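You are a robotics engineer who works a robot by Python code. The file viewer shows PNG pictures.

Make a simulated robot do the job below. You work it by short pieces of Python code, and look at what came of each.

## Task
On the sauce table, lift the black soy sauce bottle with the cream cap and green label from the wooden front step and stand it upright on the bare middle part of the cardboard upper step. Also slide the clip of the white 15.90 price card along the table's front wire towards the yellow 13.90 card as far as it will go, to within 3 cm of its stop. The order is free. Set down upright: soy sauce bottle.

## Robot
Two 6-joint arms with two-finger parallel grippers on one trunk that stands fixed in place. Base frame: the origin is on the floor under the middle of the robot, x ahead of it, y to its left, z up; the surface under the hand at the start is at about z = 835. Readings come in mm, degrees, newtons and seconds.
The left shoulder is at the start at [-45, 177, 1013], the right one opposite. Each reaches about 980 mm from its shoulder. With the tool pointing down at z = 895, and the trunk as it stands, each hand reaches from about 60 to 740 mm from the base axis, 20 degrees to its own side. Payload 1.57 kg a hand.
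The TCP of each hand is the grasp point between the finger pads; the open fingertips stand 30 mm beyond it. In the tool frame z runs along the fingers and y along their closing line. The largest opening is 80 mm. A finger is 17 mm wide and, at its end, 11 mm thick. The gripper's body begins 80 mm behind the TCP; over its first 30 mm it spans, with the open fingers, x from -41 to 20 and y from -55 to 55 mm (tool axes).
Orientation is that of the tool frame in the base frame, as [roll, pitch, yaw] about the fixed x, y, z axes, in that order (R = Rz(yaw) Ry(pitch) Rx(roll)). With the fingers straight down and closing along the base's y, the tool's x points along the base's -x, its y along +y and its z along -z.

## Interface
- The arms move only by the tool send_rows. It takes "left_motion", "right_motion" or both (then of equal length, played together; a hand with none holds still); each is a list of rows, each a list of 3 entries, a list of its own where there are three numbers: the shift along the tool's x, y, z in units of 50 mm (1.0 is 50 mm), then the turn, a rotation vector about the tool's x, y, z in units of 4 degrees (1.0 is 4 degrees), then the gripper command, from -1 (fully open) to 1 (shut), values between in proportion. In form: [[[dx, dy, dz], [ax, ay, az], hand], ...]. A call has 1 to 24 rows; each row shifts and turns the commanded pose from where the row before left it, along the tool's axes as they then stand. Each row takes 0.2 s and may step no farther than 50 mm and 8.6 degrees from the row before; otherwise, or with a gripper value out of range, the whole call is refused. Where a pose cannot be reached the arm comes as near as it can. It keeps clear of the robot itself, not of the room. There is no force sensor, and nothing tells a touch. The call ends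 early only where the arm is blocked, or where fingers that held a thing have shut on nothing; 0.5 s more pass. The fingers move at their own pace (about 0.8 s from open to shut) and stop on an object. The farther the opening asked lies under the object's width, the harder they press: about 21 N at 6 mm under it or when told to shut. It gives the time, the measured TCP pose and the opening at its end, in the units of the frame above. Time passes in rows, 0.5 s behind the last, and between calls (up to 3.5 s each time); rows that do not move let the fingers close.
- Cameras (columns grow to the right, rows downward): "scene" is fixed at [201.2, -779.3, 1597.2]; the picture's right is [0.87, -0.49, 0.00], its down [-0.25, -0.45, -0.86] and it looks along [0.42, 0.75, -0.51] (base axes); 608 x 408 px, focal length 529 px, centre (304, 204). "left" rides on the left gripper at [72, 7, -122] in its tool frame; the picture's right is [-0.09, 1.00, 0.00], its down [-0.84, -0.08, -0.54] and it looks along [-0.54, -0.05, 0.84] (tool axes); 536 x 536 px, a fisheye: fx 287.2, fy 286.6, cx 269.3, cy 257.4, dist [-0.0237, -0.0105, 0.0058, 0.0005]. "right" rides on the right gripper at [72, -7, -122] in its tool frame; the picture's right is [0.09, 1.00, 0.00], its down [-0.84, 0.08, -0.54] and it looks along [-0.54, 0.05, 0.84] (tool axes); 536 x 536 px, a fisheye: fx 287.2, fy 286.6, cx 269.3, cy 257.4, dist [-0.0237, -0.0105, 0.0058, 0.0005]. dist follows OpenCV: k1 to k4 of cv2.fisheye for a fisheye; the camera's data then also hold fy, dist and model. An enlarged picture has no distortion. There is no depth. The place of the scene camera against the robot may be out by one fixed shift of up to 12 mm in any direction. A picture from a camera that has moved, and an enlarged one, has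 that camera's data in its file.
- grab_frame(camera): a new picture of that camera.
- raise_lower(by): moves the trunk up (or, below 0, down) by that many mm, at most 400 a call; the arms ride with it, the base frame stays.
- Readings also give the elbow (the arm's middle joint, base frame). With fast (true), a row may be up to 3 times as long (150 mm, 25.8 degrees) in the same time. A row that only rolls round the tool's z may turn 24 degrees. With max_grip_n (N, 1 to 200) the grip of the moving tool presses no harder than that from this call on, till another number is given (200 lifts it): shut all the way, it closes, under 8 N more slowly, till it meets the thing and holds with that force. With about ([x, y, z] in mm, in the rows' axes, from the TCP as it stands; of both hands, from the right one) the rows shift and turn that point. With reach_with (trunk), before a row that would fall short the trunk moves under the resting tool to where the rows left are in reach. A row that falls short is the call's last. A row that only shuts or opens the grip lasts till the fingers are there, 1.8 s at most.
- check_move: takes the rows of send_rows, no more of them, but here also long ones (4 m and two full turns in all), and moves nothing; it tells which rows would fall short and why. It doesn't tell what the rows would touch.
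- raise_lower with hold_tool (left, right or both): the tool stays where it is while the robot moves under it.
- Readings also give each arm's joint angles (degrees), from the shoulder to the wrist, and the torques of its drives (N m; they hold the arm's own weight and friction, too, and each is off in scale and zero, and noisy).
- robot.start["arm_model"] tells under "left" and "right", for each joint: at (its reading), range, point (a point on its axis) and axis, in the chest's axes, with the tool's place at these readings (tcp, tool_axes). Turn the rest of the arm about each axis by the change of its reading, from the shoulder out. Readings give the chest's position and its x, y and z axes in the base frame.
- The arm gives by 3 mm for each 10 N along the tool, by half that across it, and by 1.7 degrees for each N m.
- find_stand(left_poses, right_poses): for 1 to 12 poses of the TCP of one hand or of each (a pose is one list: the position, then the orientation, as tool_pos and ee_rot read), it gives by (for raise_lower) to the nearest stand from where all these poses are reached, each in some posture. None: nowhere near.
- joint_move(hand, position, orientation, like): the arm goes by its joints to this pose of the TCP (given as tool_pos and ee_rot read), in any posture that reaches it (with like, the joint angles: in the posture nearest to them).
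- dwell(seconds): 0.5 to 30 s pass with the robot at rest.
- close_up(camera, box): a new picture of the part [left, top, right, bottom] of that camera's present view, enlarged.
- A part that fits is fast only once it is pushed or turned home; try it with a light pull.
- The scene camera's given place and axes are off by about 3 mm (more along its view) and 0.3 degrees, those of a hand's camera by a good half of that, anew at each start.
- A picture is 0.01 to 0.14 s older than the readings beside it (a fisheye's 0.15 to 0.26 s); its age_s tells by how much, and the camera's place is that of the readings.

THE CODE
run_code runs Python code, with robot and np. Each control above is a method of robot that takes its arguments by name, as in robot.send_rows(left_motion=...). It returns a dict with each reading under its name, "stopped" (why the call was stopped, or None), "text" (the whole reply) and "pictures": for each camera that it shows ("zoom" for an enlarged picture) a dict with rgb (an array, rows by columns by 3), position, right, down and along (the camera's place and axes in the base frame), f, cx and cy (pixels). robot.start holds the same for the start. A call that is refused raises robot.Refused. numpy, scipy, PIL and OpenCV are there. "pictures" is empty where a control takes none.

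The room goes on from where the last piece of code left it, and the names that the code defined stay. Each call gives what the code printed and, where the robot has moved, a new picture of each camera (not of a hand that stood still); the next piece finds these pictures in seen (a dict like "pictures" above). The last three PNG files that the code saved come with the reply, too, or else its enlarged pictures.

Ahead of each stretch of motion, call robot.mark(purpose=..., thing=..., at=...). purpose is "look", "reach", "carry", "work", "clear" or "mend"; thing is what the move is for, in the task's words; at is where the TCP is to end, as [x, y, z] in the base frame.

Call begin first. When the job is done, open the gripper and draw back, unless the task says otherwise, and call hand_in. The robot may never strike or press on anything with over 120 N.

Request:
begin()

```text
The code runs in /workdir/runs/start0.
time: 0.0
left_tool_pos: [515.4, 206.5, 1244.6]
left_ee_rot: [-179.9, 0.0, -180.0]
left_width: 79.9
left_joint angles: [3.3, 30.7, 0.0, 45.8, 0.4, 83.0, -3.3]
left_joint torques: [-1.07, -16.78, 0.01, -10.52, 0.12, -0.13, 0.02]
left_elbow: [164.0, 185.3, 1285.2]
right_tool_pos: [376.5, -171.0, 1315.3]
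right_ee_rot: [-179.9, 0.0, 179.9]
right_width: 80.1
right_joint angles: [-0.9, 5.7, 0.0, 43.9, -0.1, 83.0, 0.9]
right_joint torques: [0.55, -12.03, -0.34, -8.59, 0.0, -0.03, -0.04]
right_elbow: [30.4, -177.1, 1348.4]
trunk travel left (down, up): [-294.0, 34.0]
chest position: [-74.3, 1.1, 1017.6]
chest axes: [[0.9925, 0.0, -0.1222], [0.0, 1.0, 0.0], [0.1222, 0.0, 0.9925]]
at 0 s; pictures: scene, right, left
```

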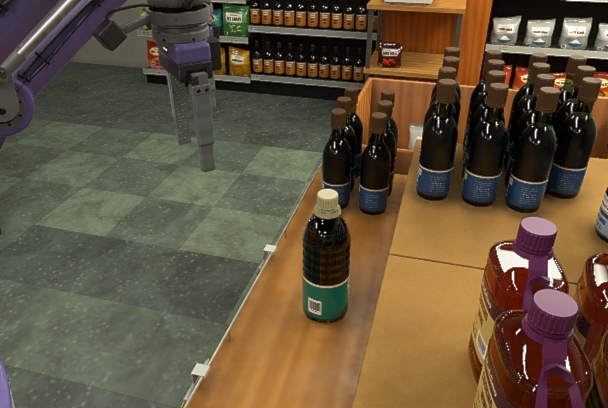

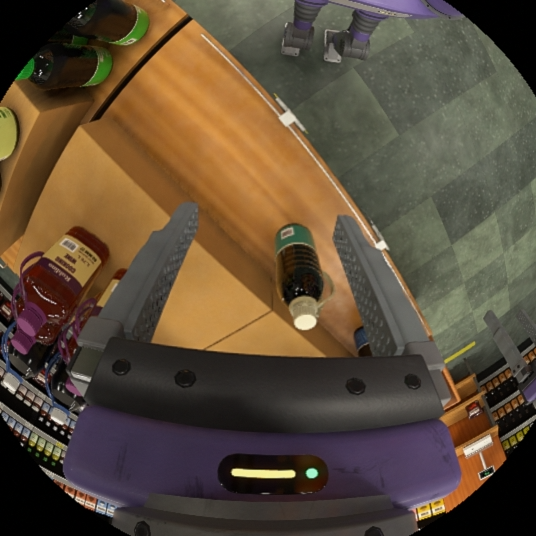

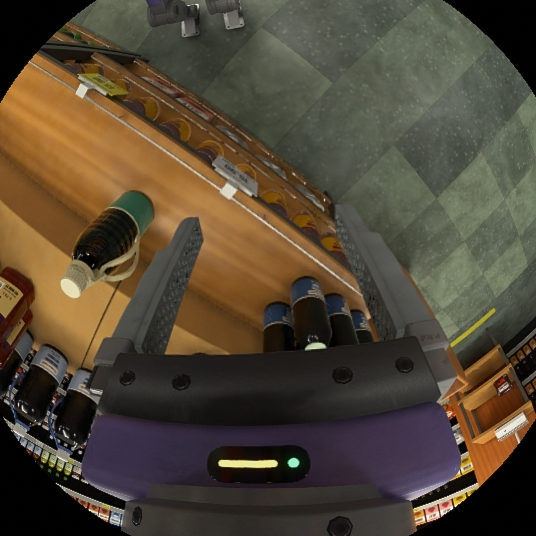

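```python
import json, cv2
from PIL import Image
s=robot.start
for k,v in s.items():
    if k=='pictures':
        for c,p in v.items():
            print(c,{kk:(vv if kk!='rgb' else vv.shape) for kk,vv in p.items()})
    else: print(k,v)
```

```text
stopped None
text time: 0.0
left_tool_pos: [515.4, 206.5, 1244.6]
left_ee_rot: [-179.9, 0.0, -180.0]
left_width: 79.9
left_joint angles: [3.3, 30.7, 0.0, 45.8, 0.4, 83.0, -3.3]
left_joint torques: [-1.07, -16.78, 0.01, -10.52, 0.12, -0.13, 0.02]
left_elbow: [164.0, 185.3, 1285.2]
right_tool_pos: [376.5, -171.0, 1315.3]
right_ee_rot: [-179.9, 0.0, 179.9]
right_width: 80.1
right_joint angles: [-0.9, 5.7, 0.0, 43.9, -0.1, 83.0, 0.9]
right_joint torques: [0.55, -12.03, -0.34, -8.59, 0.0, -0.03, -0.04]
right_elbow: [30.4, -177.1, 1348.4]
trunk travel left (down, up): [-294.0, 34.0]
chest position: [-74.3, 1.1, 1017.6]
chest axes: [[0.9925, 0.0, -0.1222], [0.0, 1.0, 0.0], [0.1222, 0.0, 0.9925]]
time 0.0
left_tool_pos [515.4, 206.5, 1244.6]
left_ee_rot [-179.9, 0.0, -180.0]
left_width 79.9
left_joint angles [3.3, 30.7, 0.0, 45.8, 0.4, 83.0, -3.3]
left_joint torques [-1.07, -16.78, 0.01, -10.52, 0.12, -0.13, 0.02]
left_elbow [164.0, 185.3, 1285.2]
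right_tool_pos [376.5, -171.0, 1315.3]
right_ee_rot [-179.9, 0.0, 179.9]
right_width 80.1
right_joint angles [-0.9, 5.7, 0.0, 43.9, -0.1, 83.0, 0.9]
right_joint torques [0.55, -12.03, -0.34, -8.59, 0.0, -0.03, -0.04]
right_elbow [30.4, -177.1, 1348.4]
trunk travel left (down, up) [-294.0, 34.0]
chest position [-74.3, 1.1, 1017.6]
chest axes [[0.9925, 0.0, -0.1222], [0.0, 1.0, 0.0], [0.1222, 0.0, 0.9925]]
scene {'position': array([ 201.2, -779.3, 1597.2]), 'right': array([ 0.8721, -0.4894,  0.    ]), 'down': array([-0.2515, -0.4481, -0.8579]), 'along': array([ 0.4198,  0.7481, -0.5138]), 'f': 529.0, 'cx': 304.0, 'cy': 204.0, 'age_s': 0.098, 'rgb': (408, 608, 3)}
right {'position': array([ 302.4, -178. , 1436.8]), 'right': array([-9.150e-02,  9.958e-01,  6.000e-04]), 'down': array([0.8364, 0.0765, 0.5428]), 'along': array([ 0.5404,  0.0502, -0.8399]), 'f': 287.2, 'cx': 269.3, 'cy': 257.4, 'fy': 286.6, 'dist': array([-0.0237, -0.0105,  0.0058,  0.0005]), 'model': 'fisheye', 'age_s': 0.217, 'rgb': (536, 536, 3)}
left {'position': array([ 443. ,  211.9, 1366.7]), 'right': array([ 9.210e-02,  9.957e-01, -2.000e-04]), 'down': array([ 0.8365, -0.0772,  0.5425]), 'along': array([ 0.5402, -0.0502, -0.84  ]), 'f': 287.2, 'cx': 269.3, 'cy': 257.4, 'fy': 286.6, 'dist': array([-0.0237, -0.0105,  0.0058,  0.0005]), 'model': 'fisheye', 'age_s': 0.188, 'rgb': (536, 536, 3)}
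arm_model {'left': {'at': [3.29, 30.66, 0.0, 45.75, 0.4, 82.99, -3.31], 'range': [[-129.0, 129.0], [-52.0, 84.0], [0.0, 0.0], [28.0, 167.0], [-164.0, 164.0], [-115.0, 115.0], [-172.0, 172.0]], 'point': [[30.0, 176.6, -161.9], [30.0, 176.6, 0.0], [82.4, 179.6, 88.6], [204.7, 186.6, 295.2], [431.3, 199.6, 516.3], [531.1, 205.3, 516.3], [539.1, 205.3, 451.8]], 'axis': [[0.0, 0.0, 1.0], [0.0, 0.0, 0.0], [0.0, 0.0, 0.0], [0.0, 0.0, 0.0], [-0.9984, -0.0573, 0.0], [-0.0573, 0.9983, -0.007], [-0.1223, -0.0001, 0.9925]], 'slides': [False, False, False, False, False, False, False], 'tcp': [558.0, 205.3, 297.9], 'tool_axes': [[-0.9925, 0.0, -0.1223], [0.0, 1.0, 0.0001], [0.1223, 0.0001, -0.9925]]}, 'right': {'at': [-0.87, 5.75, 0.0, 43.95, -0.11, 82.96, 0.87], 'range': [[-129.0, 129.0], [-52.0, 84.0], [0.0, 0.0], [28.0, 167.0], [-164.0, 164.0], [-115.0, 115.0], [-172.0, 172.0]], 'point': [[30.0, -176.6, -161.9], [30.0, -176.6, 0.0], [40.3, -176.4, 102.4], [64.4, -176.0, 341.5], [284.2, -172.7, 569.6], [384.2, -171.2, 569.6], [392.2, -171.2, 505.1]], 'axis': [[0.0, 0.0, -1.0], [0.0, 0.0, 0.0], [0.0, 0.0, 0.0], [0.0, 0.0, 0.0], [0.9999, 0.0151, 0.0], [-0.0151, 0.9999, -0.0019], [0.1226, 0.0, -0.9925]], 'slides': [False, False, False, False, False, False, False], 'tcp': [411.2, -171.2, 351.2], 'tool_axes': [[-0.9925, 0.0, -0.1226], [0.0, 1.0, 0.0], [0.1226, 0.0, -0.9925]]}}
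at 0 s; pictures: none, as the robot has not moved
```

```python
def save(p,name,scale=1):
    im=Image.fromarray(p['rgb'])
    if scale!=1: im=im.resize((int(im.width*scale),int(im.height*scale)),Image.LANCZOS)
    im.save(name)
Z={}
def zoom(cam,box,name):
    r=robot.close_up(camera=cam,box=box)
    p=r['pictures']['zoom']; Z[name]=p; save(p,name+'.png')
    print(name,p['rgb'].shape,{k:v for k,v in p.items() if k!='rgb'})
    return p
P0=s['pictures']
zoom('scene',[250,175,410,335],'s_bottle')
zoom('scene',[160,220,340,408],'s_wire')
zoom('left',[40,40,280,280],'l_wire')
```

```text
s_bottle (408, 608, 3) {'position': array([ 201.2, -779.3, 1597.2]), 'right': array([ 0.8721, -0.4894,  0.    ]), 'down': array([-0.2515, -0.4481, -0.8579]), 'along': array([ 0.4198,  0.7481, -0.5138]), 'f': 1349.0, 'cx': 237.7, 'cy': 74.0, 'age_s': 0.098}
s_wire (408, 608, 3) {'position': array([ 201.2, -779.3, 1597.2]), 'right': array([ 0.8721, -0.4894,  0.    ]), 'down': array([-0.2515, -0.4481, -0.8579]), 'along': array([ 0.4198,  0.7481, -0.5138]), 'f': 1148.1, 'cx': 421.2, 'cy': -34.7, 'age_s': 0.098}
l_wire (536, 536, 3) {'position': array([ 443. ,  211.9, 1366.7]), 'right': array([ 9.210e-02,  9.957e-01, -2.000e-04]), 'down': array([ 0.8365, -0.0772,  0.5425]), 'along': array([ 0.5402, -0.0502, -0.84  ]), 'f': 238.3, 'cx': 510.8, 'cy': 510.8, 'age_s': 0.188}
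at 0 s; pictures: s_bottle.png, s_wire.png, l_wire.png
```

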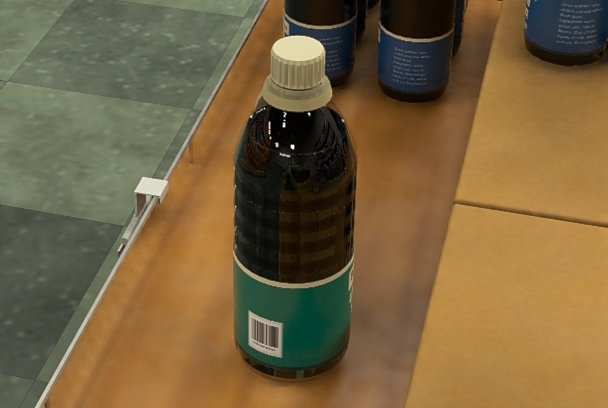

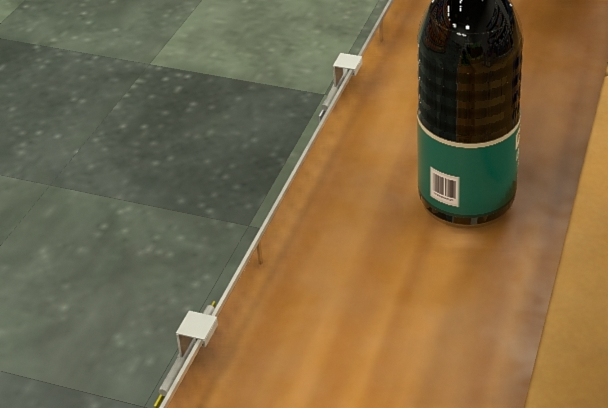

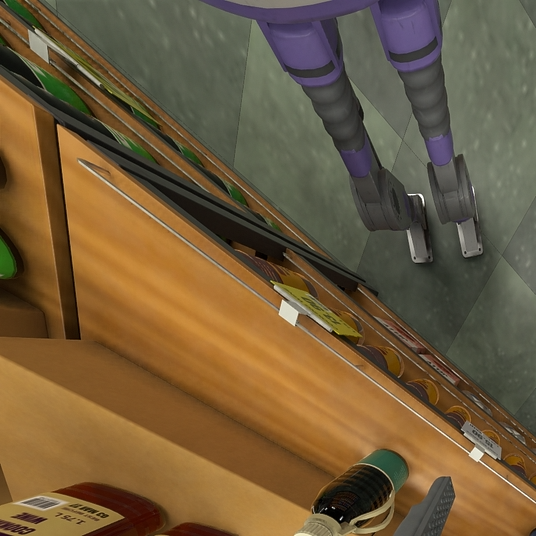

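```python
zoom('left',[195,140,275,220],'l_white')
zoom('left',[65,55,165,155],'l_yellow')
zoom('left',[50,180,170,300],'l_bottle')
```

```text
l_white (536, 536, 3) {'position': array([ 443. ,  211.9, 1366.7]), 'right': array([ 9.210e-02,  9.957e-01, -2.000e-04]), 'down': array([ 0.8365, -0.0772,  0.5425]), 'along': array([ 0.5402, -0.0502, -0.84  ]), 'f': 1693.3, 'cx': 489.6, 'cy': 758.4, 'age_s': 0.188}
l_yellow (536, 536, 3) {'position': array([ 443. ,  211.9, 1366.7]), 'right': array([ 9.210e-02,  9.957e-01, -2.000e-04]), 'down': array([ 0.8365, -0.0772,  0.5425]), 'along': array([ 0.5402, -0.0502, -0.84  ]), 'f': 679.9, 'cx': 808.7, 'cy': 803.5, 'age_s': 0.188}
l_bottle (536, 536, 3) {'position': array([ 443. ,  211.9, 1366.7]), 'right': array([ 9.210e-02,  9.957e-01, -2.000e-04]), 'down': array([ 0.8365, -0.0772,  0.5425]), 'along': array([ 0.5402, -0.0502, -0.84  ]), 'f': 812.0, 'cx': 829.5, 'cy': 335.9, 'age_s': 0.188}
at 0 s; pictures: l_white.png, l_yellow.png, l_bottle.png
```

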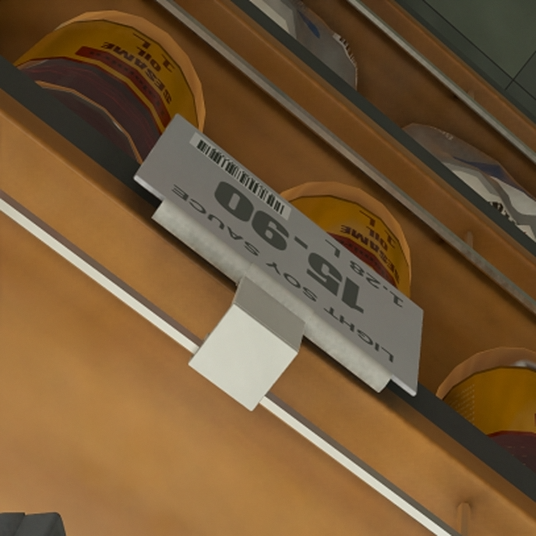

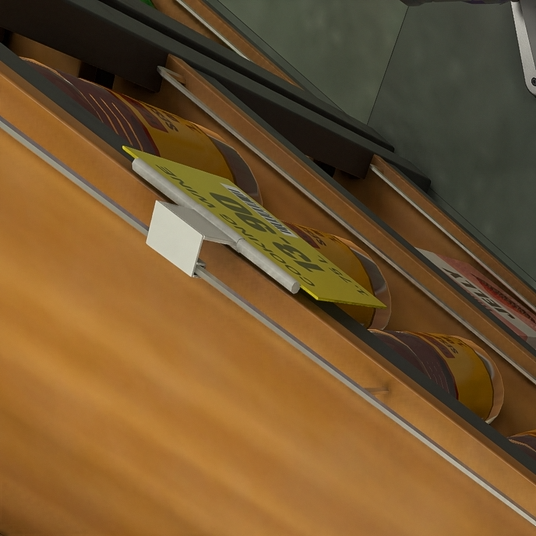

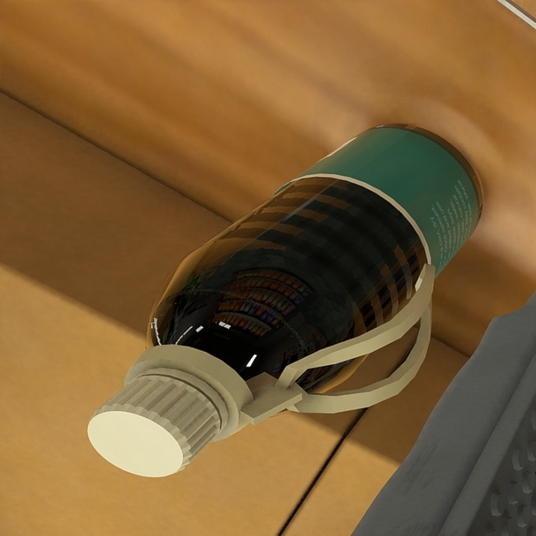

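```python
zoom('right',[260,80,400,260],'r_wire')
zoom('right',[250,215,370,335],'r_bottle')
zoom('scene',[230,225,310,290],'s_white')
```

```text
r_wire (536, 536, 3) {'position': array([ 302.4, -178. , 1436.8]), 'right': array([-9.150e-02,  9.958e-01,  6.000e-04]), 'down': array([0.8364, 0.0765, 0.5428]), 'along': array([ 0.5404,  0.0502, -0.8399]), 'f': 662.3, 'cx': 85.6, 'cy': 529.3, 'age_s': 0.217}
r_bottle (536, 536, 3) {'position': array([ 302.4, -178. , 1436.8]), 'right': array([-9.150e-02,  9.958e-01,  6.000e-04]), 'down': array([0.8364, 0.0765, 0.5428]), 'along': array([ 0.5404,  0.0502, -0.8399]), 'f': 1196.4, 'cx': 83.2, 'cy': 186.6, 'age_s': 0.217}
s_white (408, 608, 3) {'position': array([ 201.2, -779.3, 1597.2]), 'right': array([ 0.8721, -0.4894,  0.    ]), 'down': array([-0.2515, -0.4481, -0.8579]), 'along': array([ 0.4198,  0.7481, -0.5138]), 'f': 3320.6, 'cx': 517.4, 'cy': -131.8, 'age_s': 0.098}
at 0 s; pictures: r_wire.png, r_bottle.png, s_white.png
```

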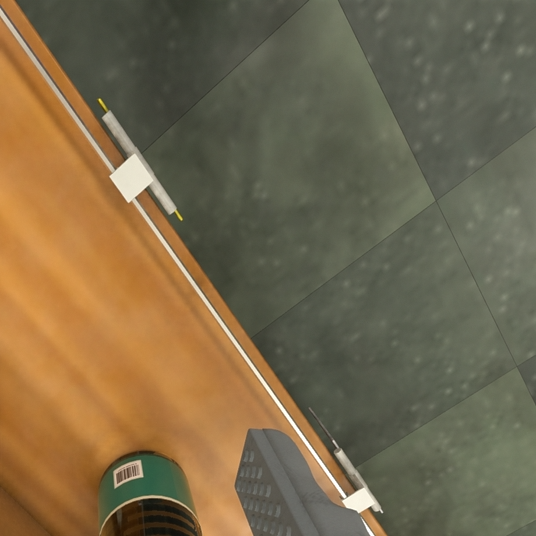

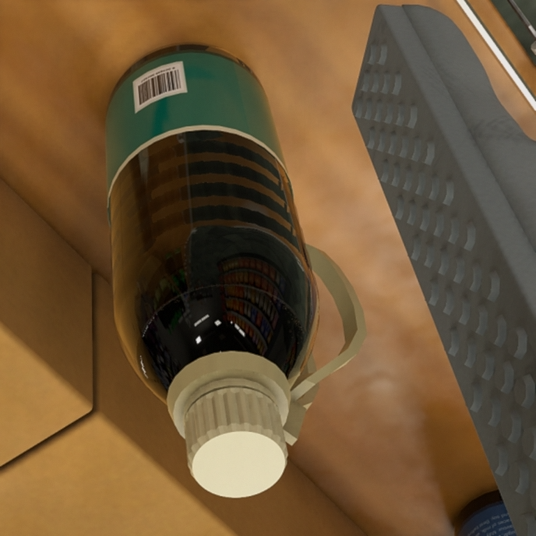

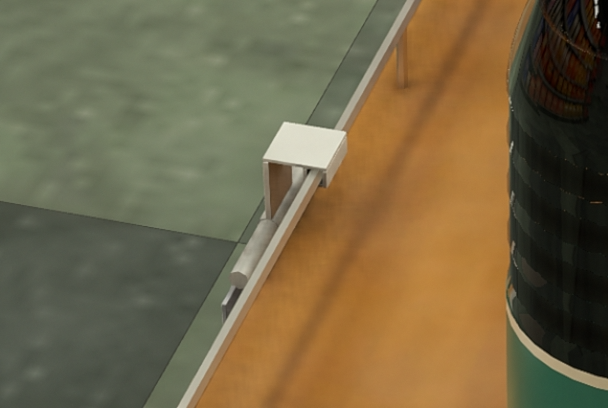

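```python
def ray(p,u,v):
    if p.get('model')=='fisheye':
        K=np.array([[p['f'],0,p['cx']],[0,p['fy'],p['cy']],[0,0,1.]])
        x,y=cv2.fisheye.undistortPoints(np.array([[[u,v]]],float),K,np.array(p['dist'],float))[0,0]
    else:
        x=(u-p['cx'])/p['f']; y=(v-p['cy'])/p.get('fy',p['f'])
    d=np.array(p['right'])*x+np.array(p['down'])*y+np.array(p['along'])
    return np.array(p['position'],float),d/np.linalg.norm(d)
def proj(p,X):
    X=np.atleast_2d(np.array(X,float))-p['position']
    c=np.stack([X@p['right'],X@p['down'],X@p['along']],1)
    if p.get('model')=='fisheye':
        r=np.hypot(c[:,0],c[:,1]); th=np.arctan2(r,c[:,2]); k=p['dist']
        td=th*(1+k[0]*th**2+k[1]*th**4+k[2]*th**6+k[3]*th**8)
        return np.stack([p['cx']+p['f']*td*c[:,0]/r,p['cy']+p['fy']*td*c[:,1]/r],1)
    return np.stack([p['cx']+p['f']*c[:,0]/c[:,2],p['cy']+p.get('fy',p['f'])*c[:,1]/c[:,2]],1)
def tri(*obs):
    A=np.zeros((3,3));b=np.zeros(3);R=[]
    for p,u,v in obs:
        if isinstance(p,str): p=Z[p]
        o,d=ray(p,u,v);M=np.eye(3)-np.outer(d,d);A+=M;b+=M@o;R.append((o,M))
    X=np.linalg.solve(A,b)
    return X.round(1),[round(float(np.linalg.norm(M@(X-o))),1) for o,M in R]
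def atz(p,u,v,z):
    if isinstance(p,str): p=Z[p]
    o,d=ray(p,u,v); return (o+d*(z-o[2])/d[2]).round(1)
print('cap top',tri(('s_bottle',298,48),('l_bottle',135,444),('r_bottle',239,464)))
print('white clip top',tri(('s_white',305,145),('l_white',244,358),('r_wire',359,501)))
print('yellow clip top',tri(('s_wire',197,325),('l_yellow',174,238),('r_wire',131,178)))
# corners of white top
print(tri(('s_white',263,158),('l_white',233,305)))
print(tri(('s_white',327,168),('l_white',190,363)))
print(tri(('s_white',346,132),('l_white',253,410)))
print(tri(('s_white',284,122),('l_white',298,351)))
print('post base',tri(('s_wire',261,263),('l_yellow',385,391)))
zoom('scene',[200,300,270,360],'s_post')
zoom('left',[110,95,170,155],'l_post')
zoom('scene',[330,130,608,408],'s_step')
```

```text
cap top (array([ 632.3,  -86.6, 1119.6]), [10.5, 4.2, 6.7])
white clip top (array([610.6, 121.5, 881. ]), [9.0, 3.0, 7.0])
yellow clip top (array([ 352. , -136.7,  879.3]), [5.7, 2.4, 5.6])
(array([596. , 122.6, 885. ]), [5.1, 5.1])
(array([613.2, 106.5, 884. ]), [5.9, 5.9])
(array([629.2, 122.7, 884.2]), [5.8, 5.8])
(array([612. , 139.1, 884.9]), [5.6, 5.6])
post base (array([435.1, -66. , 847.6]), [3.2, 3.2])
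s_post (408, 608, 3) {'position': array([ 201.2, -779.3, 1597.2]), 'right': array([ 0.8721, -0.4894,  0.    ]), 'down': array([-0.2515, -0.4481, -0.8579]), 'along': array([ 0.4198,  0.7481, -0.5138]), 'f': 3597.3, 'cx': 773.2, 'cy': -652.8, 'age_s': 0.098}
l_post (536, 536, 3) {'position': array([ 443. ,  211.9, 1366.7]), 'right': array([ 9.210e-02,  9.957e-01, -2.000e-04]), 'down': array([ 0.8365, -0.0772,  0.5425]), 'along': array([ 0.5402, -0.0502, -0.84  ]), 'f': 1512.8, 'cx': 1108.8, 'cy': 1130.3, 'age_s': 0.188}
s_step (408, 608, 3) {'position': array([ 201.2, -779.3, 1597.2]), 'right': array([ 0.8721, -0.4894,  0.    ]), 'down': array([-0.2515, -0.4481, -0.8579]), 'along': array([ 0.4198,  0.7481, -0.5138]), 'f': 776.4, 'cx': 161.8, 'cy': 108.6, 'age_s': 0.098}
at 0 s; pictures: s_post.png, l_post.png, s_step.png
```

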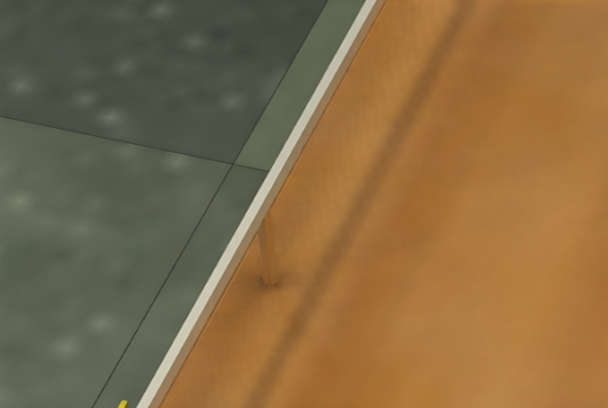

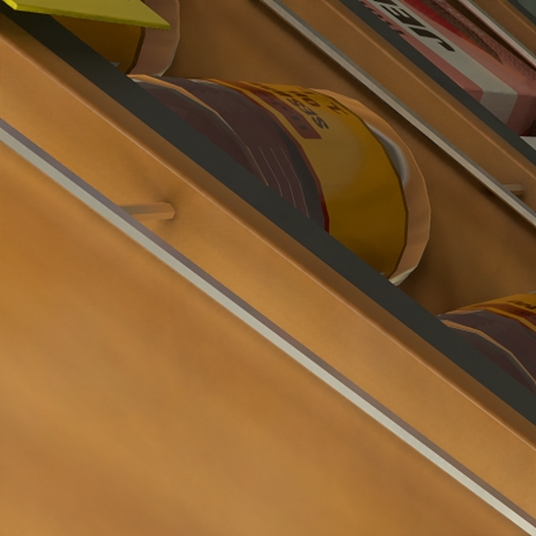

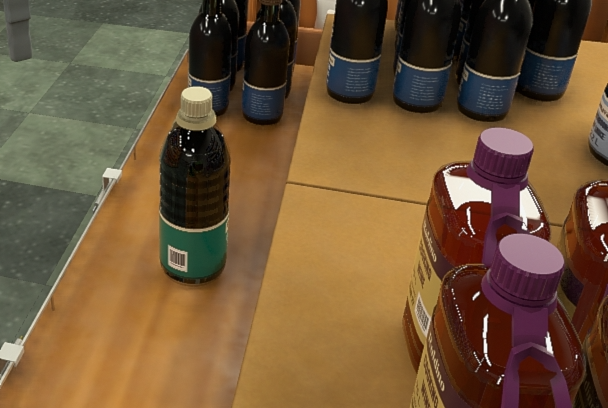

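```python
print('cap top',tri(('l_bottle',135,444),('r_bottle',239,464)))
print('white clip top',tri(('l_white',244,358),('r_wire',359,501)))
print('yellow clip top',tri(('l_yellow',174,238),('r_wire',131,178)))
p=zoom('scene',[140,80,260,180],'s_fing')
for X in ([515.4,206.5-40,1214.6],[515.4,206.5-51,1214.6],[515.4,206.5+40,1214.6],[515.4-8.5,206.5+40,1214.6],[515.4+8.5,206.5+40,1214.6]): print(X,proj(p,X))
zoom('right',[360,225,400,265],'r_white')
zoom('right',[270,98,310,138],'r_yellow')
```

```text
cap top (array([ 631. ,  -88.4, 1113.3]), [0.9, 0.9])
white clip top (array([609.9, 122.1, 871.3]), [1.4, 1.4])
yellow clip top (array([ 349. , -139.3,  870.8]), [1.3, 1.3])
s_fing (408, 608, 3) {'position': array([ 201.2, -779.3, 1597.2]), 'right': array([ 0.8721, -0.4894,  0.    ]), 'down': array([-0.2515, -0.4481, -0.8579]), 'along': array([ 0.4198,  0.7481, -0.5138]), 'f': 2158.4, 'cx': 728.3, 'cy': 505.9, 'age_s': 0.098}
[515.4, 166.5, 1214.6] [[334.84097548 142.14708423]]
[515.4, 155.5, 1214.6] [[342.99594413 149.58585998]]
[515.4, 246.5, 1214.6] [[279.21642832  91.40764542]]
[506.9, 246.5, 1214.6] [[263.10168031  94.27777922]]
[523.9, 246.5, 1214.6] [[295.22657451  88.55614183]]
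r_white (536, 536, 3) {'position': array([ 302.4, -178. , 1436.8]), 'right': array([-9.150e-02,  9.958e-01,  6.000e-04]), 'down': array([0.8364, 0.0765, 0.5428]), 'along': array([ 0.5404,  0.0502, -0.8399]), 'f': 1999.5, 'cx': -554.9, 'cy': 361.9, 'age_s': 0.217}
r_yellow (536, 536, 3) {'position': array([ 302.4, -178. , 1436.8]), 'right': array([-9.150e-02,  9.958e-01,  6.000e-04]), 'down': array([0.8364, 0.0765, 0.5428]), 'along': array([ 0.5404,  0.0502, -0.8399]), 'f': 1999.5, 'cx': 103.7, 'cy': 1345.9, 'age_s': 0.217}
at 0 s; pictures: s_fing.png, r_white.png, r_yellow.png
```

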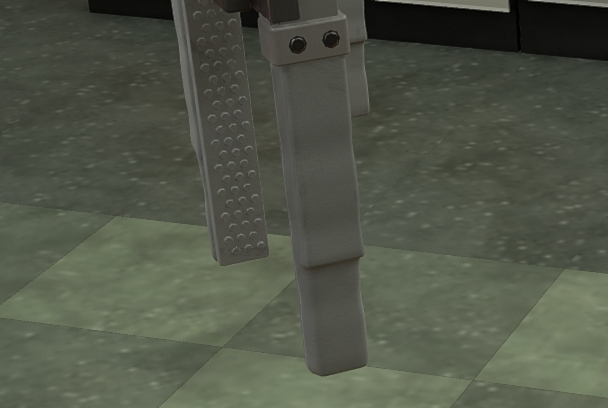

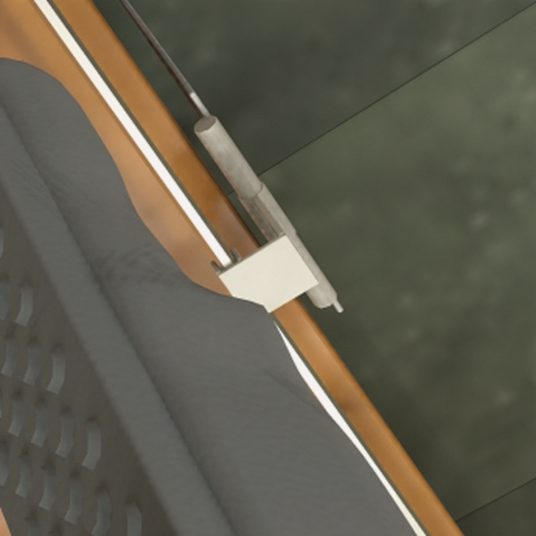

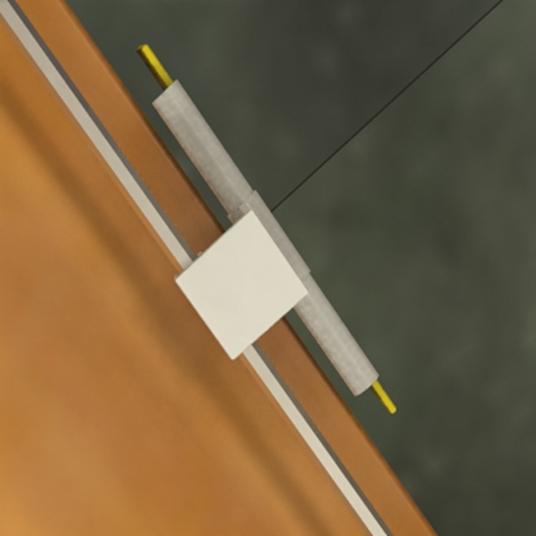

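```python
from scipy.optimize import least_squares
from scipy.spatial.transform import Rotation as Rot
p=Z['s_fing']
T=np.array([376.5,-171,1315.3])
for d in ([0,40,-30],[-8.5,40,-30],[8.5,40,-30],[0,-51,-30],[-8.5,-51,-30],[8.5,-51,-30]): print(d,proj(p,T+d))
print(tri(('l_white',233,305),('r_white',287,236)))
print(tri(('l_white',190,363),('r_white',219,273)))
print(tri(('l_white',298,351),('r_white',317,283)))
print(tri(('l_yellow',146,242),('r_yellow',176,279)))
print(tri(('l_yellow',157,201),('r_yellow',251,210)))
print(tri(('l_yellow',202,235),('r_yellow',307,291)))
print(tri(('l_yellow',192,277),('r_yellow',233,360)))
pts=[('s_bottle',298,48,[631,-88.4,1113.3]),('s_white',305,145,[609.9,122.1,871.3]),('s_wire',197,325,[349,-139.3,870.8]),('s_fing',244,261,T+[0,40,-30]),('s_fing',343,371,T+[0,-51,-30])]
def res(x):
    r=[]
    for n,u,v,X in pts:
        q=dict(Z[n]);q['position']=q['position']+x[:3]
        R=Rot.from_rotvec(np.radians(x[3:]))
        for k in('right','down','along'): q[k]=R.apply(q[k])
        o,d=ray(q,u,v);e=np.array(X)-o;r+=list(e-d*(e@d))
    return np.r_[r,x[3:]/0.3*1.5,x[:3]/8*1.5]
o=least_squares(res,np.zeros(6));print(o.x,res(o.x).round(1))
```

```text
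[0, 40, -30] [[234.67226794 304.68778076]]
[-8.5, 40, -30] [[209.84065884 310.13486165]]
[8.5, 40, -30] [[259.25856749 299.29451116]]
[0, -51, -30] [[330.7450735  418.88533585]]
[-8.5, -51, -30] [[303.83116844 425.53501414]]
[8.5, -51, -30] [[357.3654357  412.30818385]]
(array([593.5, 121.8, 872.8]), [1.1, 1.1])
(array([610.5, 105.3, 870.4]), [1.2, 1.2])
(array([610.3, 138.4, 870.9]), [0.6, 0.6])
(array([ 349.2, -155.7,  871.3]), [1.4, 1.4])
(array([ 332.8, -139.1,  870.8]), [1.7, 1.7])
(array([ 349. , -122.7,  870.8]), [1.5, 1.5])
(array([ 366.3, -139.2,  870.8]), [1.6, 1.6])
[-3.36294748e+00 -6.33468867e-01 -1.34367737e+01 -6.69081295e-03
  2.57500743e-01  7.37680050e-02] [-0.  -0.4 -0.6 -0.2  0.4  0.4 -0.2  0.3  0.2  0.4 -0.2 -0.2 -0.1 -0.1
 -0.3 -0.   1.3  0.4 -0.6 -0.1 -2.5]
at 0 s; pictures: none, as the robot has not moved
```

```python
SC=o.x.copy()
def fix(p):
    q=dict(p)
    if q.get('fixed'): return q
    q['position']=q['position']+SC[:3]; R=Rot.from_rotvec(np.radians(SC[3:]))
    for k in('right','down','along'): q[k]=R.apply(q[k])
    q['fixed']=True
    return q
for n in list(Z):
    if n.startswith('s_'): Z[n]=fix(Z[n])
Z['S']=fix(P0['scene']);Z['L']=P0['left'];Z['R']=P0['right']
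def zoom(cam,box,name):
    r=robot.close_up(camera=cam,box=[int(x) for x in box])
    p=r['pictures']['zoom']
    if cam=='scene': p=fix(p)
    Z[name]=p; save(p,name+'.png'); return p
A=np.array([1,1,0])/2**.5;B=np.array([1,-1,0])/2**.5;UP=np.array([0,0,1.])
def ab(X): X=np.array(X);return np.array([X@A,X@B,X[2]]).round(1)
def W(a,b,z): return a*A+b*B+z*UP
X=tri(('s_post',269,284),('l_post',172,211));print('post base',X,ab(X[0]))
X=tri(('s_white',403,87),('l_white',464,505));print('post2 base',X,ab(X[0]))
X=tri(('s_bottle',455,203),('r_bottle',94,411),('l_bottle',347,431));print('seam front',X,ab(X[0]))
print('cap',ab([631,-88.4,1113.3]))
def topview(p,z,ar=(-200,1000),br=(250,1100),sc=1.0):
    aa,bb=np.meshgrid(np.arange(ar[1],ar[0],-1/sc),np.arange(br[1],br[0],-1/sc))
    X=aa.reshape(-1,1)*A+bb.reshape(-1,1)*B+z*UP
    uv=proj(p,X).astype(np.float32).reshape(*aa.shape,2)
    im=cv2.remap(p['rgb'],uv[...,0],uv[...,1],cv2.INTER_CUBIC).copy()
    for a in range(ar[0],ar[1],100):
        x=int((ar[1]-a)*sc);cv2.line(im,(x,0),(x,im.shape[0]),(0,255,255),1);cv2.putText(im,str(a),(x+2,12),0,0.4,(255,255,255))
    for b in range(300,br[1],100):
        y=int((br[1]-b)*sc);cv2.line(im,(0,y),(im.shape[1],y),(0,255,255),1);cv2.putText(im,str(b),(2,y-2),0,0.4,(255,255,255))
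    return im
zs=X[0][2]
for n in 'SLR': Image.fromarray(topview(Z[n],zs,sc=0.8)).save('top_'+n+'.png')
```

```text
post base (array([430.3, -69.7, 834.7]), [1.3, 1.3]) [255.  353.6 834.7]
post2 base (array([680.8, 181. , 836.7]), [0.2, 0.2]) [609.4 353.4 836.7]
seam front (array([ 749.9, -129.6,  961.7]), [1.5, 1.2, 2.1]) [438.6 621.9 961.7]
cap [ 383.7  508.7 1113.3]
at 0 s; pictures: top_S.png, top_L.png, top_R.png
```

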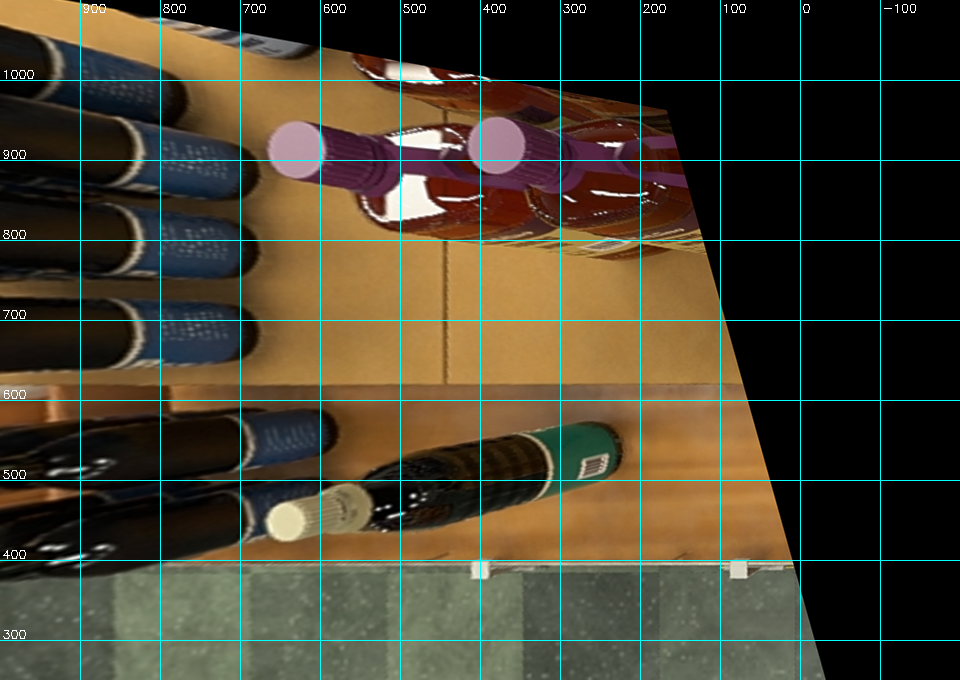

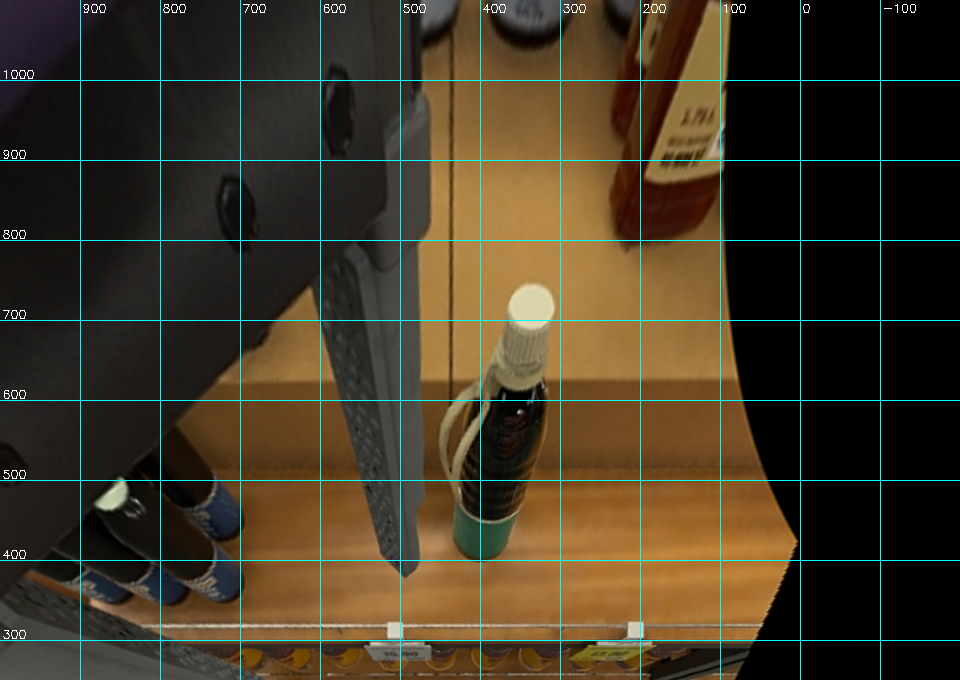

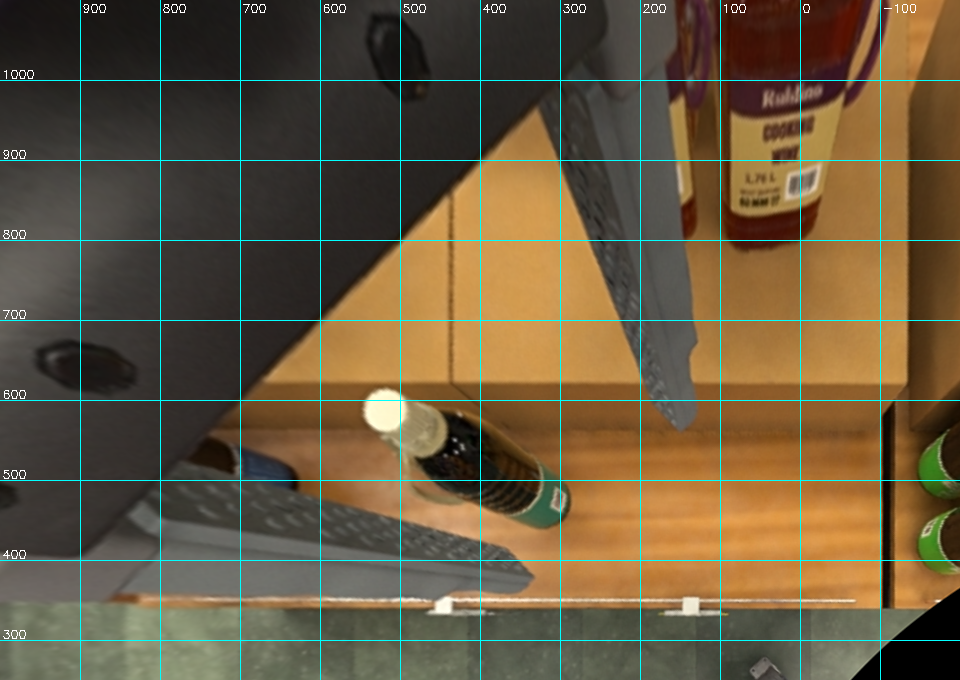

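```python
zoom('scene',[295,180,363,230],'s_cap')
zoom('left',[55,248,115,308],'l_cap')
zoom('right',[278,282,338,342],'r_cap')
```

```text
at 0 s; pictures: s_cap.png, l_cap.png, r_cap.png
```

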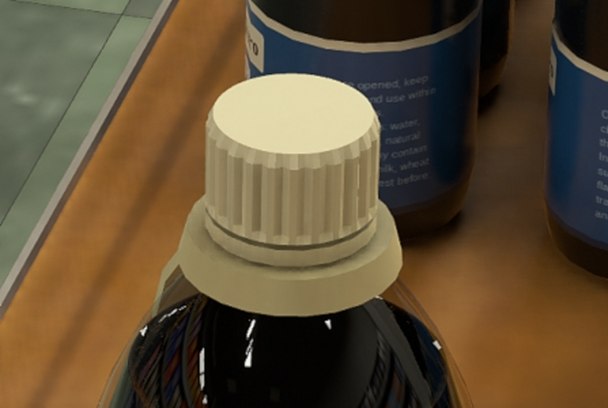

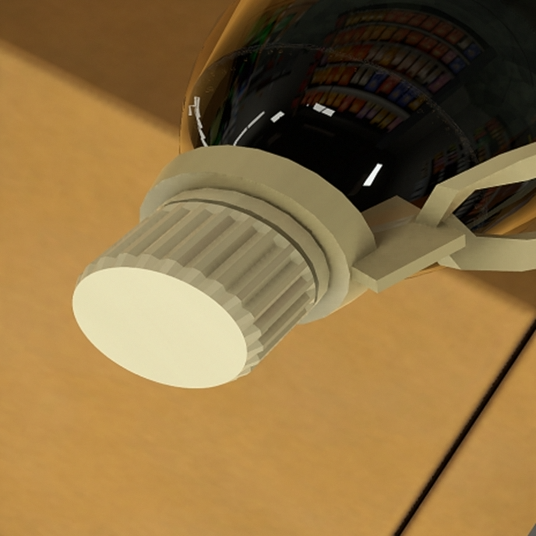

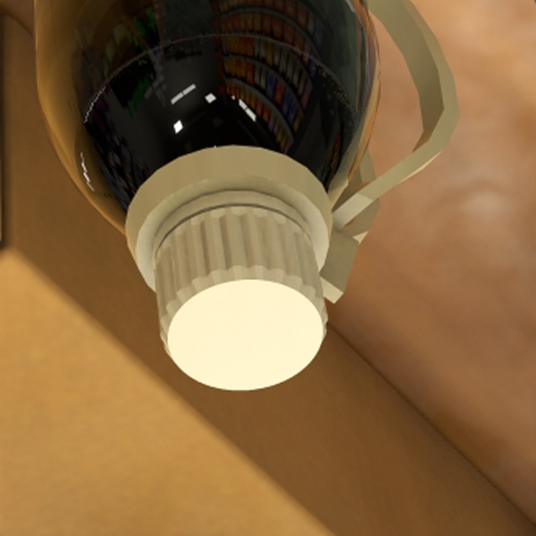

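```python
C,e=tri(('s_cap',293,113),('l_cap',160,328),('r_cap',246,335));print(C,e)
print('handle tab',tri(('l_cap',378,292),('r_cap',335,303)))
def ring(c,r,z): t=np.linspace(0,2*np.pi,73);return np.stack([c[0]+r*np.cos(t),c[1]+r*np.sin(t),0*t+z],1)
def overlay(n,curves,out=None):
    p=Z[n];im=p['rgb'].copy()
    for cu in curves:
        uv=proj(p,cu);cv2.polylines(im,[(uv*16).astype(np.int32)],False,(255,0,0),1,cv2.LINE_AA,4)
    if out: Image.fromarray(im).save(out)
    return im
prof=[(16.5,C[2]),(18,C[2]-3),(18,C[2]-22),(17.5,C[2]-28),(22,C[2]-30),(23.5,C[2]-38),(44,835+85),(44,835+10),(44,835+180)]
cs=[ring(C,r,z) for r,z in prof]
Image.fromarray(np.vstack([overlay('s_cap',cs),overlay('s_bottle',cs)])).save('o1.png')
Image.fromarray(np.hstack([overlay('l_bottle',cs),overlay('r_bottle',cs)])).save('o2.png')
```

```text
[ 631.1  -88.2 1113.6] [0.2, 0.8, 0.9]
handle tab (array([ 645.2,  -61.2, 1086.9]), [0.8, 0.8])
at 0 s; pictures: o1.png, o2.png
```

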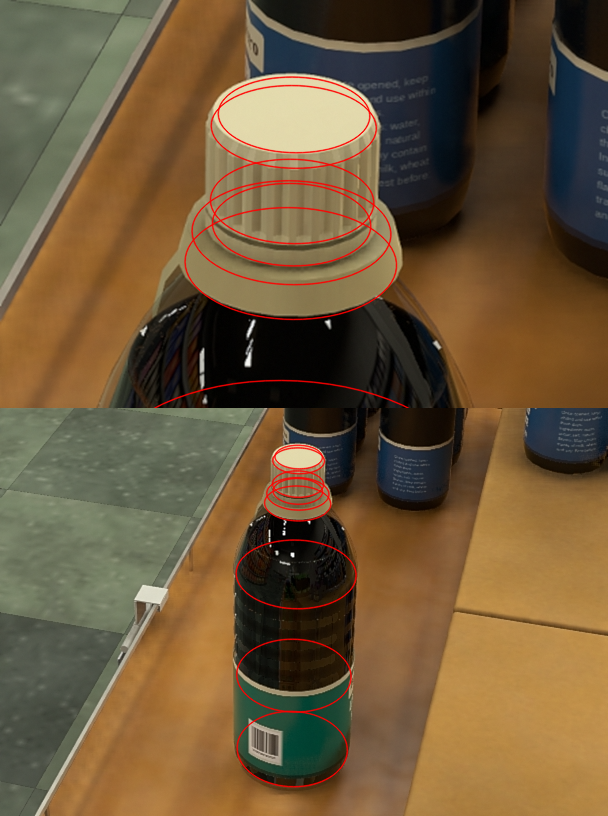

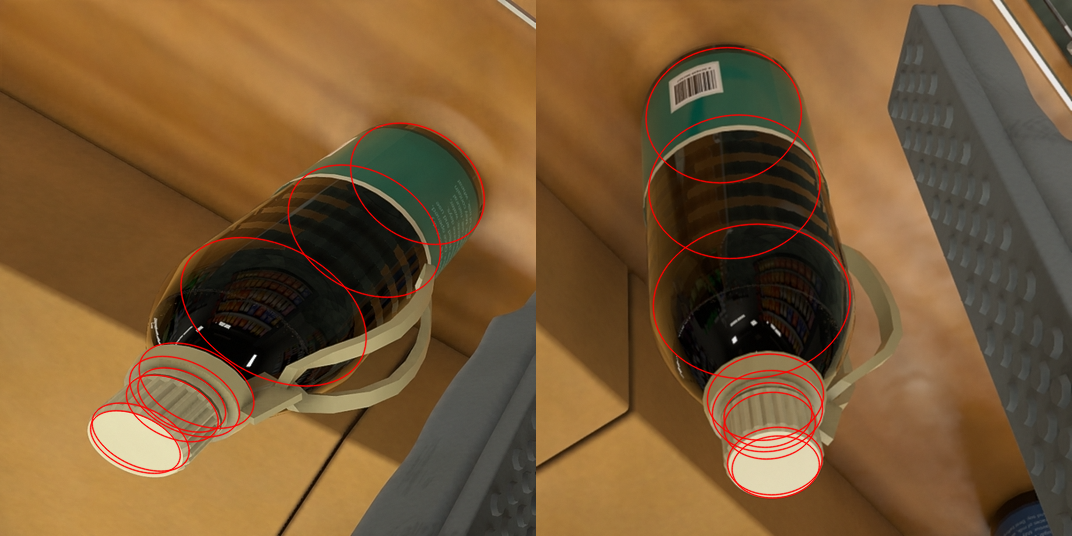

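```python
def Rtool(yaw,pitch):
    # pitch: degrees of the fingers below horizontal; 90 = straight down
    y=np.radians(yaw);p=np.radians(pitch)
    z=np.array([np.cos(y)*np.cos(p),np.sin(y)*np.cos(p),-np.sin(p)]);yy=np.array([-np.sin(y),np.cos(y),0]);x=np.cross(yy,z)
    return Rot.from_matrix(np.stack([x,yy,z],1))
def pose(r,h): return np.array(r[h+'_tool_pos'],float),Rot.from_euler('xyz',r[h+'_ee_rot'],degrees=True)
def rows(p0,R0,path):
    out=[]
    for p,R,g in path:
        d=R0.inv().apply(p-p0)/50;w=np.degrees((R0.inv()*R).as_rotvec())/4
        out.append([d.tolist(),w.tolist(),float(g)]);p0,R0=p,R
    return out
def ik(p,R,h,r):
    Cx=np.array(r['chest axes']).T;c=np.array(r['chest position'])
    p=Cx.T@(p-c);M=Cx.T@R.as_matrix();z=M[:,2]
    w=p-220*z-np.array([30,176.6*(1 if h=='left' else -1),0])
    j1=np.arctan2(w[1],w[0]);rr=np.hypot(w[0],w[1])-100;D=np.hypot(rr,w[2]);t=np.arctan2(rr,w[2])
    l1,l2=343.2,316.8
    j2=t-np.arccos(np.clip((l1*l1+D*D-l2*l2)/(2*l1*D),-1,1));j4=t+np.arccos(np.clip((l2*l2+D*D-l1*l1)/(2*l2*D),-1,1))
    f=np.array([np.cos(j1),np.sin(j1),0]);l=np.array([-np.sin(j1),np.cos(j1),0])
    j6=np.arccos(z@f);j5=np.arctan2(z@l,-z[2])
    return np.r_[np.degrees([j1,j2,j4,j5,j6]),D].round(1)
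def ease(n): t=np.arange(1,n+1)/n;return 0.5-0.5*np.cos(np.pi*t)
def bez(P,t):
    P=[np.array(x,float) for x in P]
    while len(P)>1: P=[a*(1-t)+b*t for a,b in zip(P[:-1],P[1:])]
    return P[0]
PIT=22;OFF=10
Rg=Rtool(7.5,PIT);Gc=np.array([C[0],C[1],1103.5]);Pg=Gc-OFF*Rg.apply([0,0,1])
Rp=Rtool(-4.5,PIT);Dc=W(388,735,1103.5+126);Pp=Dc-OFF*Rp.apply([0,0,1])
print(Pg,Pp)
for p,R in((Pg,Rg),(Pg+[0,0,160],Rg),(Pp+[0,0,35],Rp),(Pp,Rp)): print(ik(p,R,'right',s))
print(ik(*pose(s,'right'),'right',s))
print(robot.find_stand(right_poses=[list(p)+list(R.as_euler('xyz',degrees=True)) for p,R in((Pg,Rg),(Pg+[0,0,160],Rg),(Pp+[0,0,35],Rp),(Pp,Rp))])['text'])
p0,R0=pose(s,'right');zg=Rg.apply([0,0,1])
N=20;path=[];dR=(R0.inv()*Rg).as_rotvec()
er=np.r_[ease(15),np.ones(N-15)]
for t,k in zip(ease(N),er):
    path.append((bez([p0,p0+[40,15,-70],Pg-130*zg,Pg],t),R0*Rot.from_rotvec(dR*k),-1))
rw=rows(p0,R0,path)
for (p,R,g),x in zip(path,rw): print(p.round(0),(p+30*R.apply([0,0,1])).round(0),ik(p,R,'right',s),round(np.linalg.norm(x[0])*50),round(np.linalg.norm(x[1])*4,1))
print(robot.check_move(right_motion=rw)['text'])
```

```text
[ 621.90748332  -89.41021778 1107.24606593] [ 784.83765871 -244.638593   1233.24606593]
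[  7.7   7.7 110.1  -1.9  15.  413.8]
[  8.1   1.8  81.5  -3.2  15.1 506.9]
[ -5.2  34.   66.5   3.4  15.  633.7]
[ -5.2  31.9  74.5   3.3  15.  615.1]
[ 8.000e-01  5.600e+00  4.410e+01 -2.000e-01  8.300e+01  6.231e+02]
by: 0.0
[ 377. -171. 1314.] [ 378. -171. 1284.] [ 8.000e-01  5.000e+00  4.460e+01 -2.000e-01  8.220e+01  6.209e+02] 2 0.7
[ 380. -170. 1310.] [ 381. -170. 1280.] [ 9.000e-01  3.100e+00  4.610e+01 -1.000e-01  8.000e+01  6.142e+02] 5 2.2
[ 383. -168. 1304.] [ 387. -168. 1274.] [1.000e+00 2.000e-01 4.830e+01 1.000e-01 7.650e+01 6.028e+02] 8 3.6
[ 389. -166. 1295.] [ 395. -165. 1265.] [ 1.200e+00 -3.300e+00  5.130e+01  4.000e-01  7.170e+01  5.865e+02] 11 4.8
[ 397. -162. 1283.] [ 406. -162. 1255.] [  1.5  -7.3  54.9   0.7  66.  565.3] 14 5.8
[ 407. -158. 1270.] [ 419. -157. 1243.] [  2.  -11.2  59.2   1.   59.5 539.6] 17 6.5
[ 419. -152. 1255.] [ 434. -151. 1229.] [  2.6 -14.7  64.1   1.3  52.6 510.3] 20 7.0
[ 434. -146. 1238.] [ 452. -144. 1215.] [  3.3 -17.4  69.6   1.5  45.5 479. ] 23 7.1
[ 451. -138. 1221.] [ 472. -136. 1200.] [  4.1 -18.9  75.7   1.5  38.5 447.8] 25 7.0
[ 469. -130. 1203.] [ 493. -128. 1184.] [  4.9 -18.9  82.2   1.4  32.  419.4] 27 6.5
[ 490. -123. 1186.] [ 514. -120. 1170.] [  5.7 -17.3  88.9   1.2  26.3 396.5] 28 5.8
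[ 511. -115. 1170.] [ 537. -112. 1155.] [  6.3 -14.3  95.3   0.8  21.5 381. ] 28 4.8
[ 532. -109. 1155.] [ 559. -105. 1142.] [  6.8 -10.4 100.8   0.4  18.  373.8] 27 3.6
[ 552. -103. 1142.] [ 580.  -99. 1130.] [ 7.200e+00 -6.100e+00  1.049e+02 -2.000e-01  1.580e+01  3.745e+02] 25 2.2
[ 572.  -98. 1131.] [ 599.  -95. 1120.] [  7.4  -2.1 107.3  -0.9  15.  381.8] 23 0.7
[ 589.  -95. 1122.] [ 616.  -91. 1111.] [  7.6   1.3 108.6  -1.5  15.  391.6] 19 0.0
[ 603.  -92. 1116.] [ 630.  -89. 1104.] [  7.7   4.  109.4  -1.8  15.  400.6] 16 0.0
[ 613.  -91. 1111.] [ 641.  -87. 1100.] [  7.7   6.  109.9  -1.9  15.  407.7] 12 0.0
[ 620.  -90. 1108.] [ 647.  -86. 1097.] [  7.7   7.3 110.1  -1.9  15.  412.2] 7 0.0
[ 622.  -89. 1107.] [ 649.  -86. 1096.] [  7.7   7.7 110.1  -1.9  15.  413.8] 2 0.0
every row is in reach
at 0 s; pictures: scene
```

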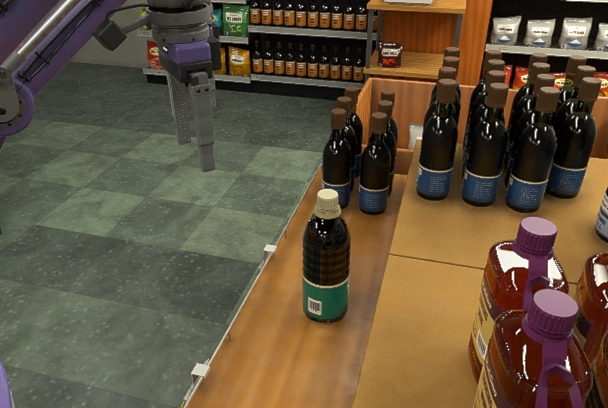

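```python
def zat(cam,X,half,name,pp=None):
    pp=pp or {'scene':Z['S'],'left':Z['L'],'right':Z['R']}[cam]
    u,v=proj(pp,X)[0]
    hx=half*1.49 if cam=='scene' else half
    return zoom(cam,[u-hx,v-half,u+hx,v+half],name)
zat('scene',W(438,622,961),30,'s_seam');zat('left',W(438,622,900),45,'l_seam');zat('right',W(438,622,900),40,'r_seam')
```

```text
at 0 s; pictures: s_seam.png, l_seam.png, r_seam.png
```

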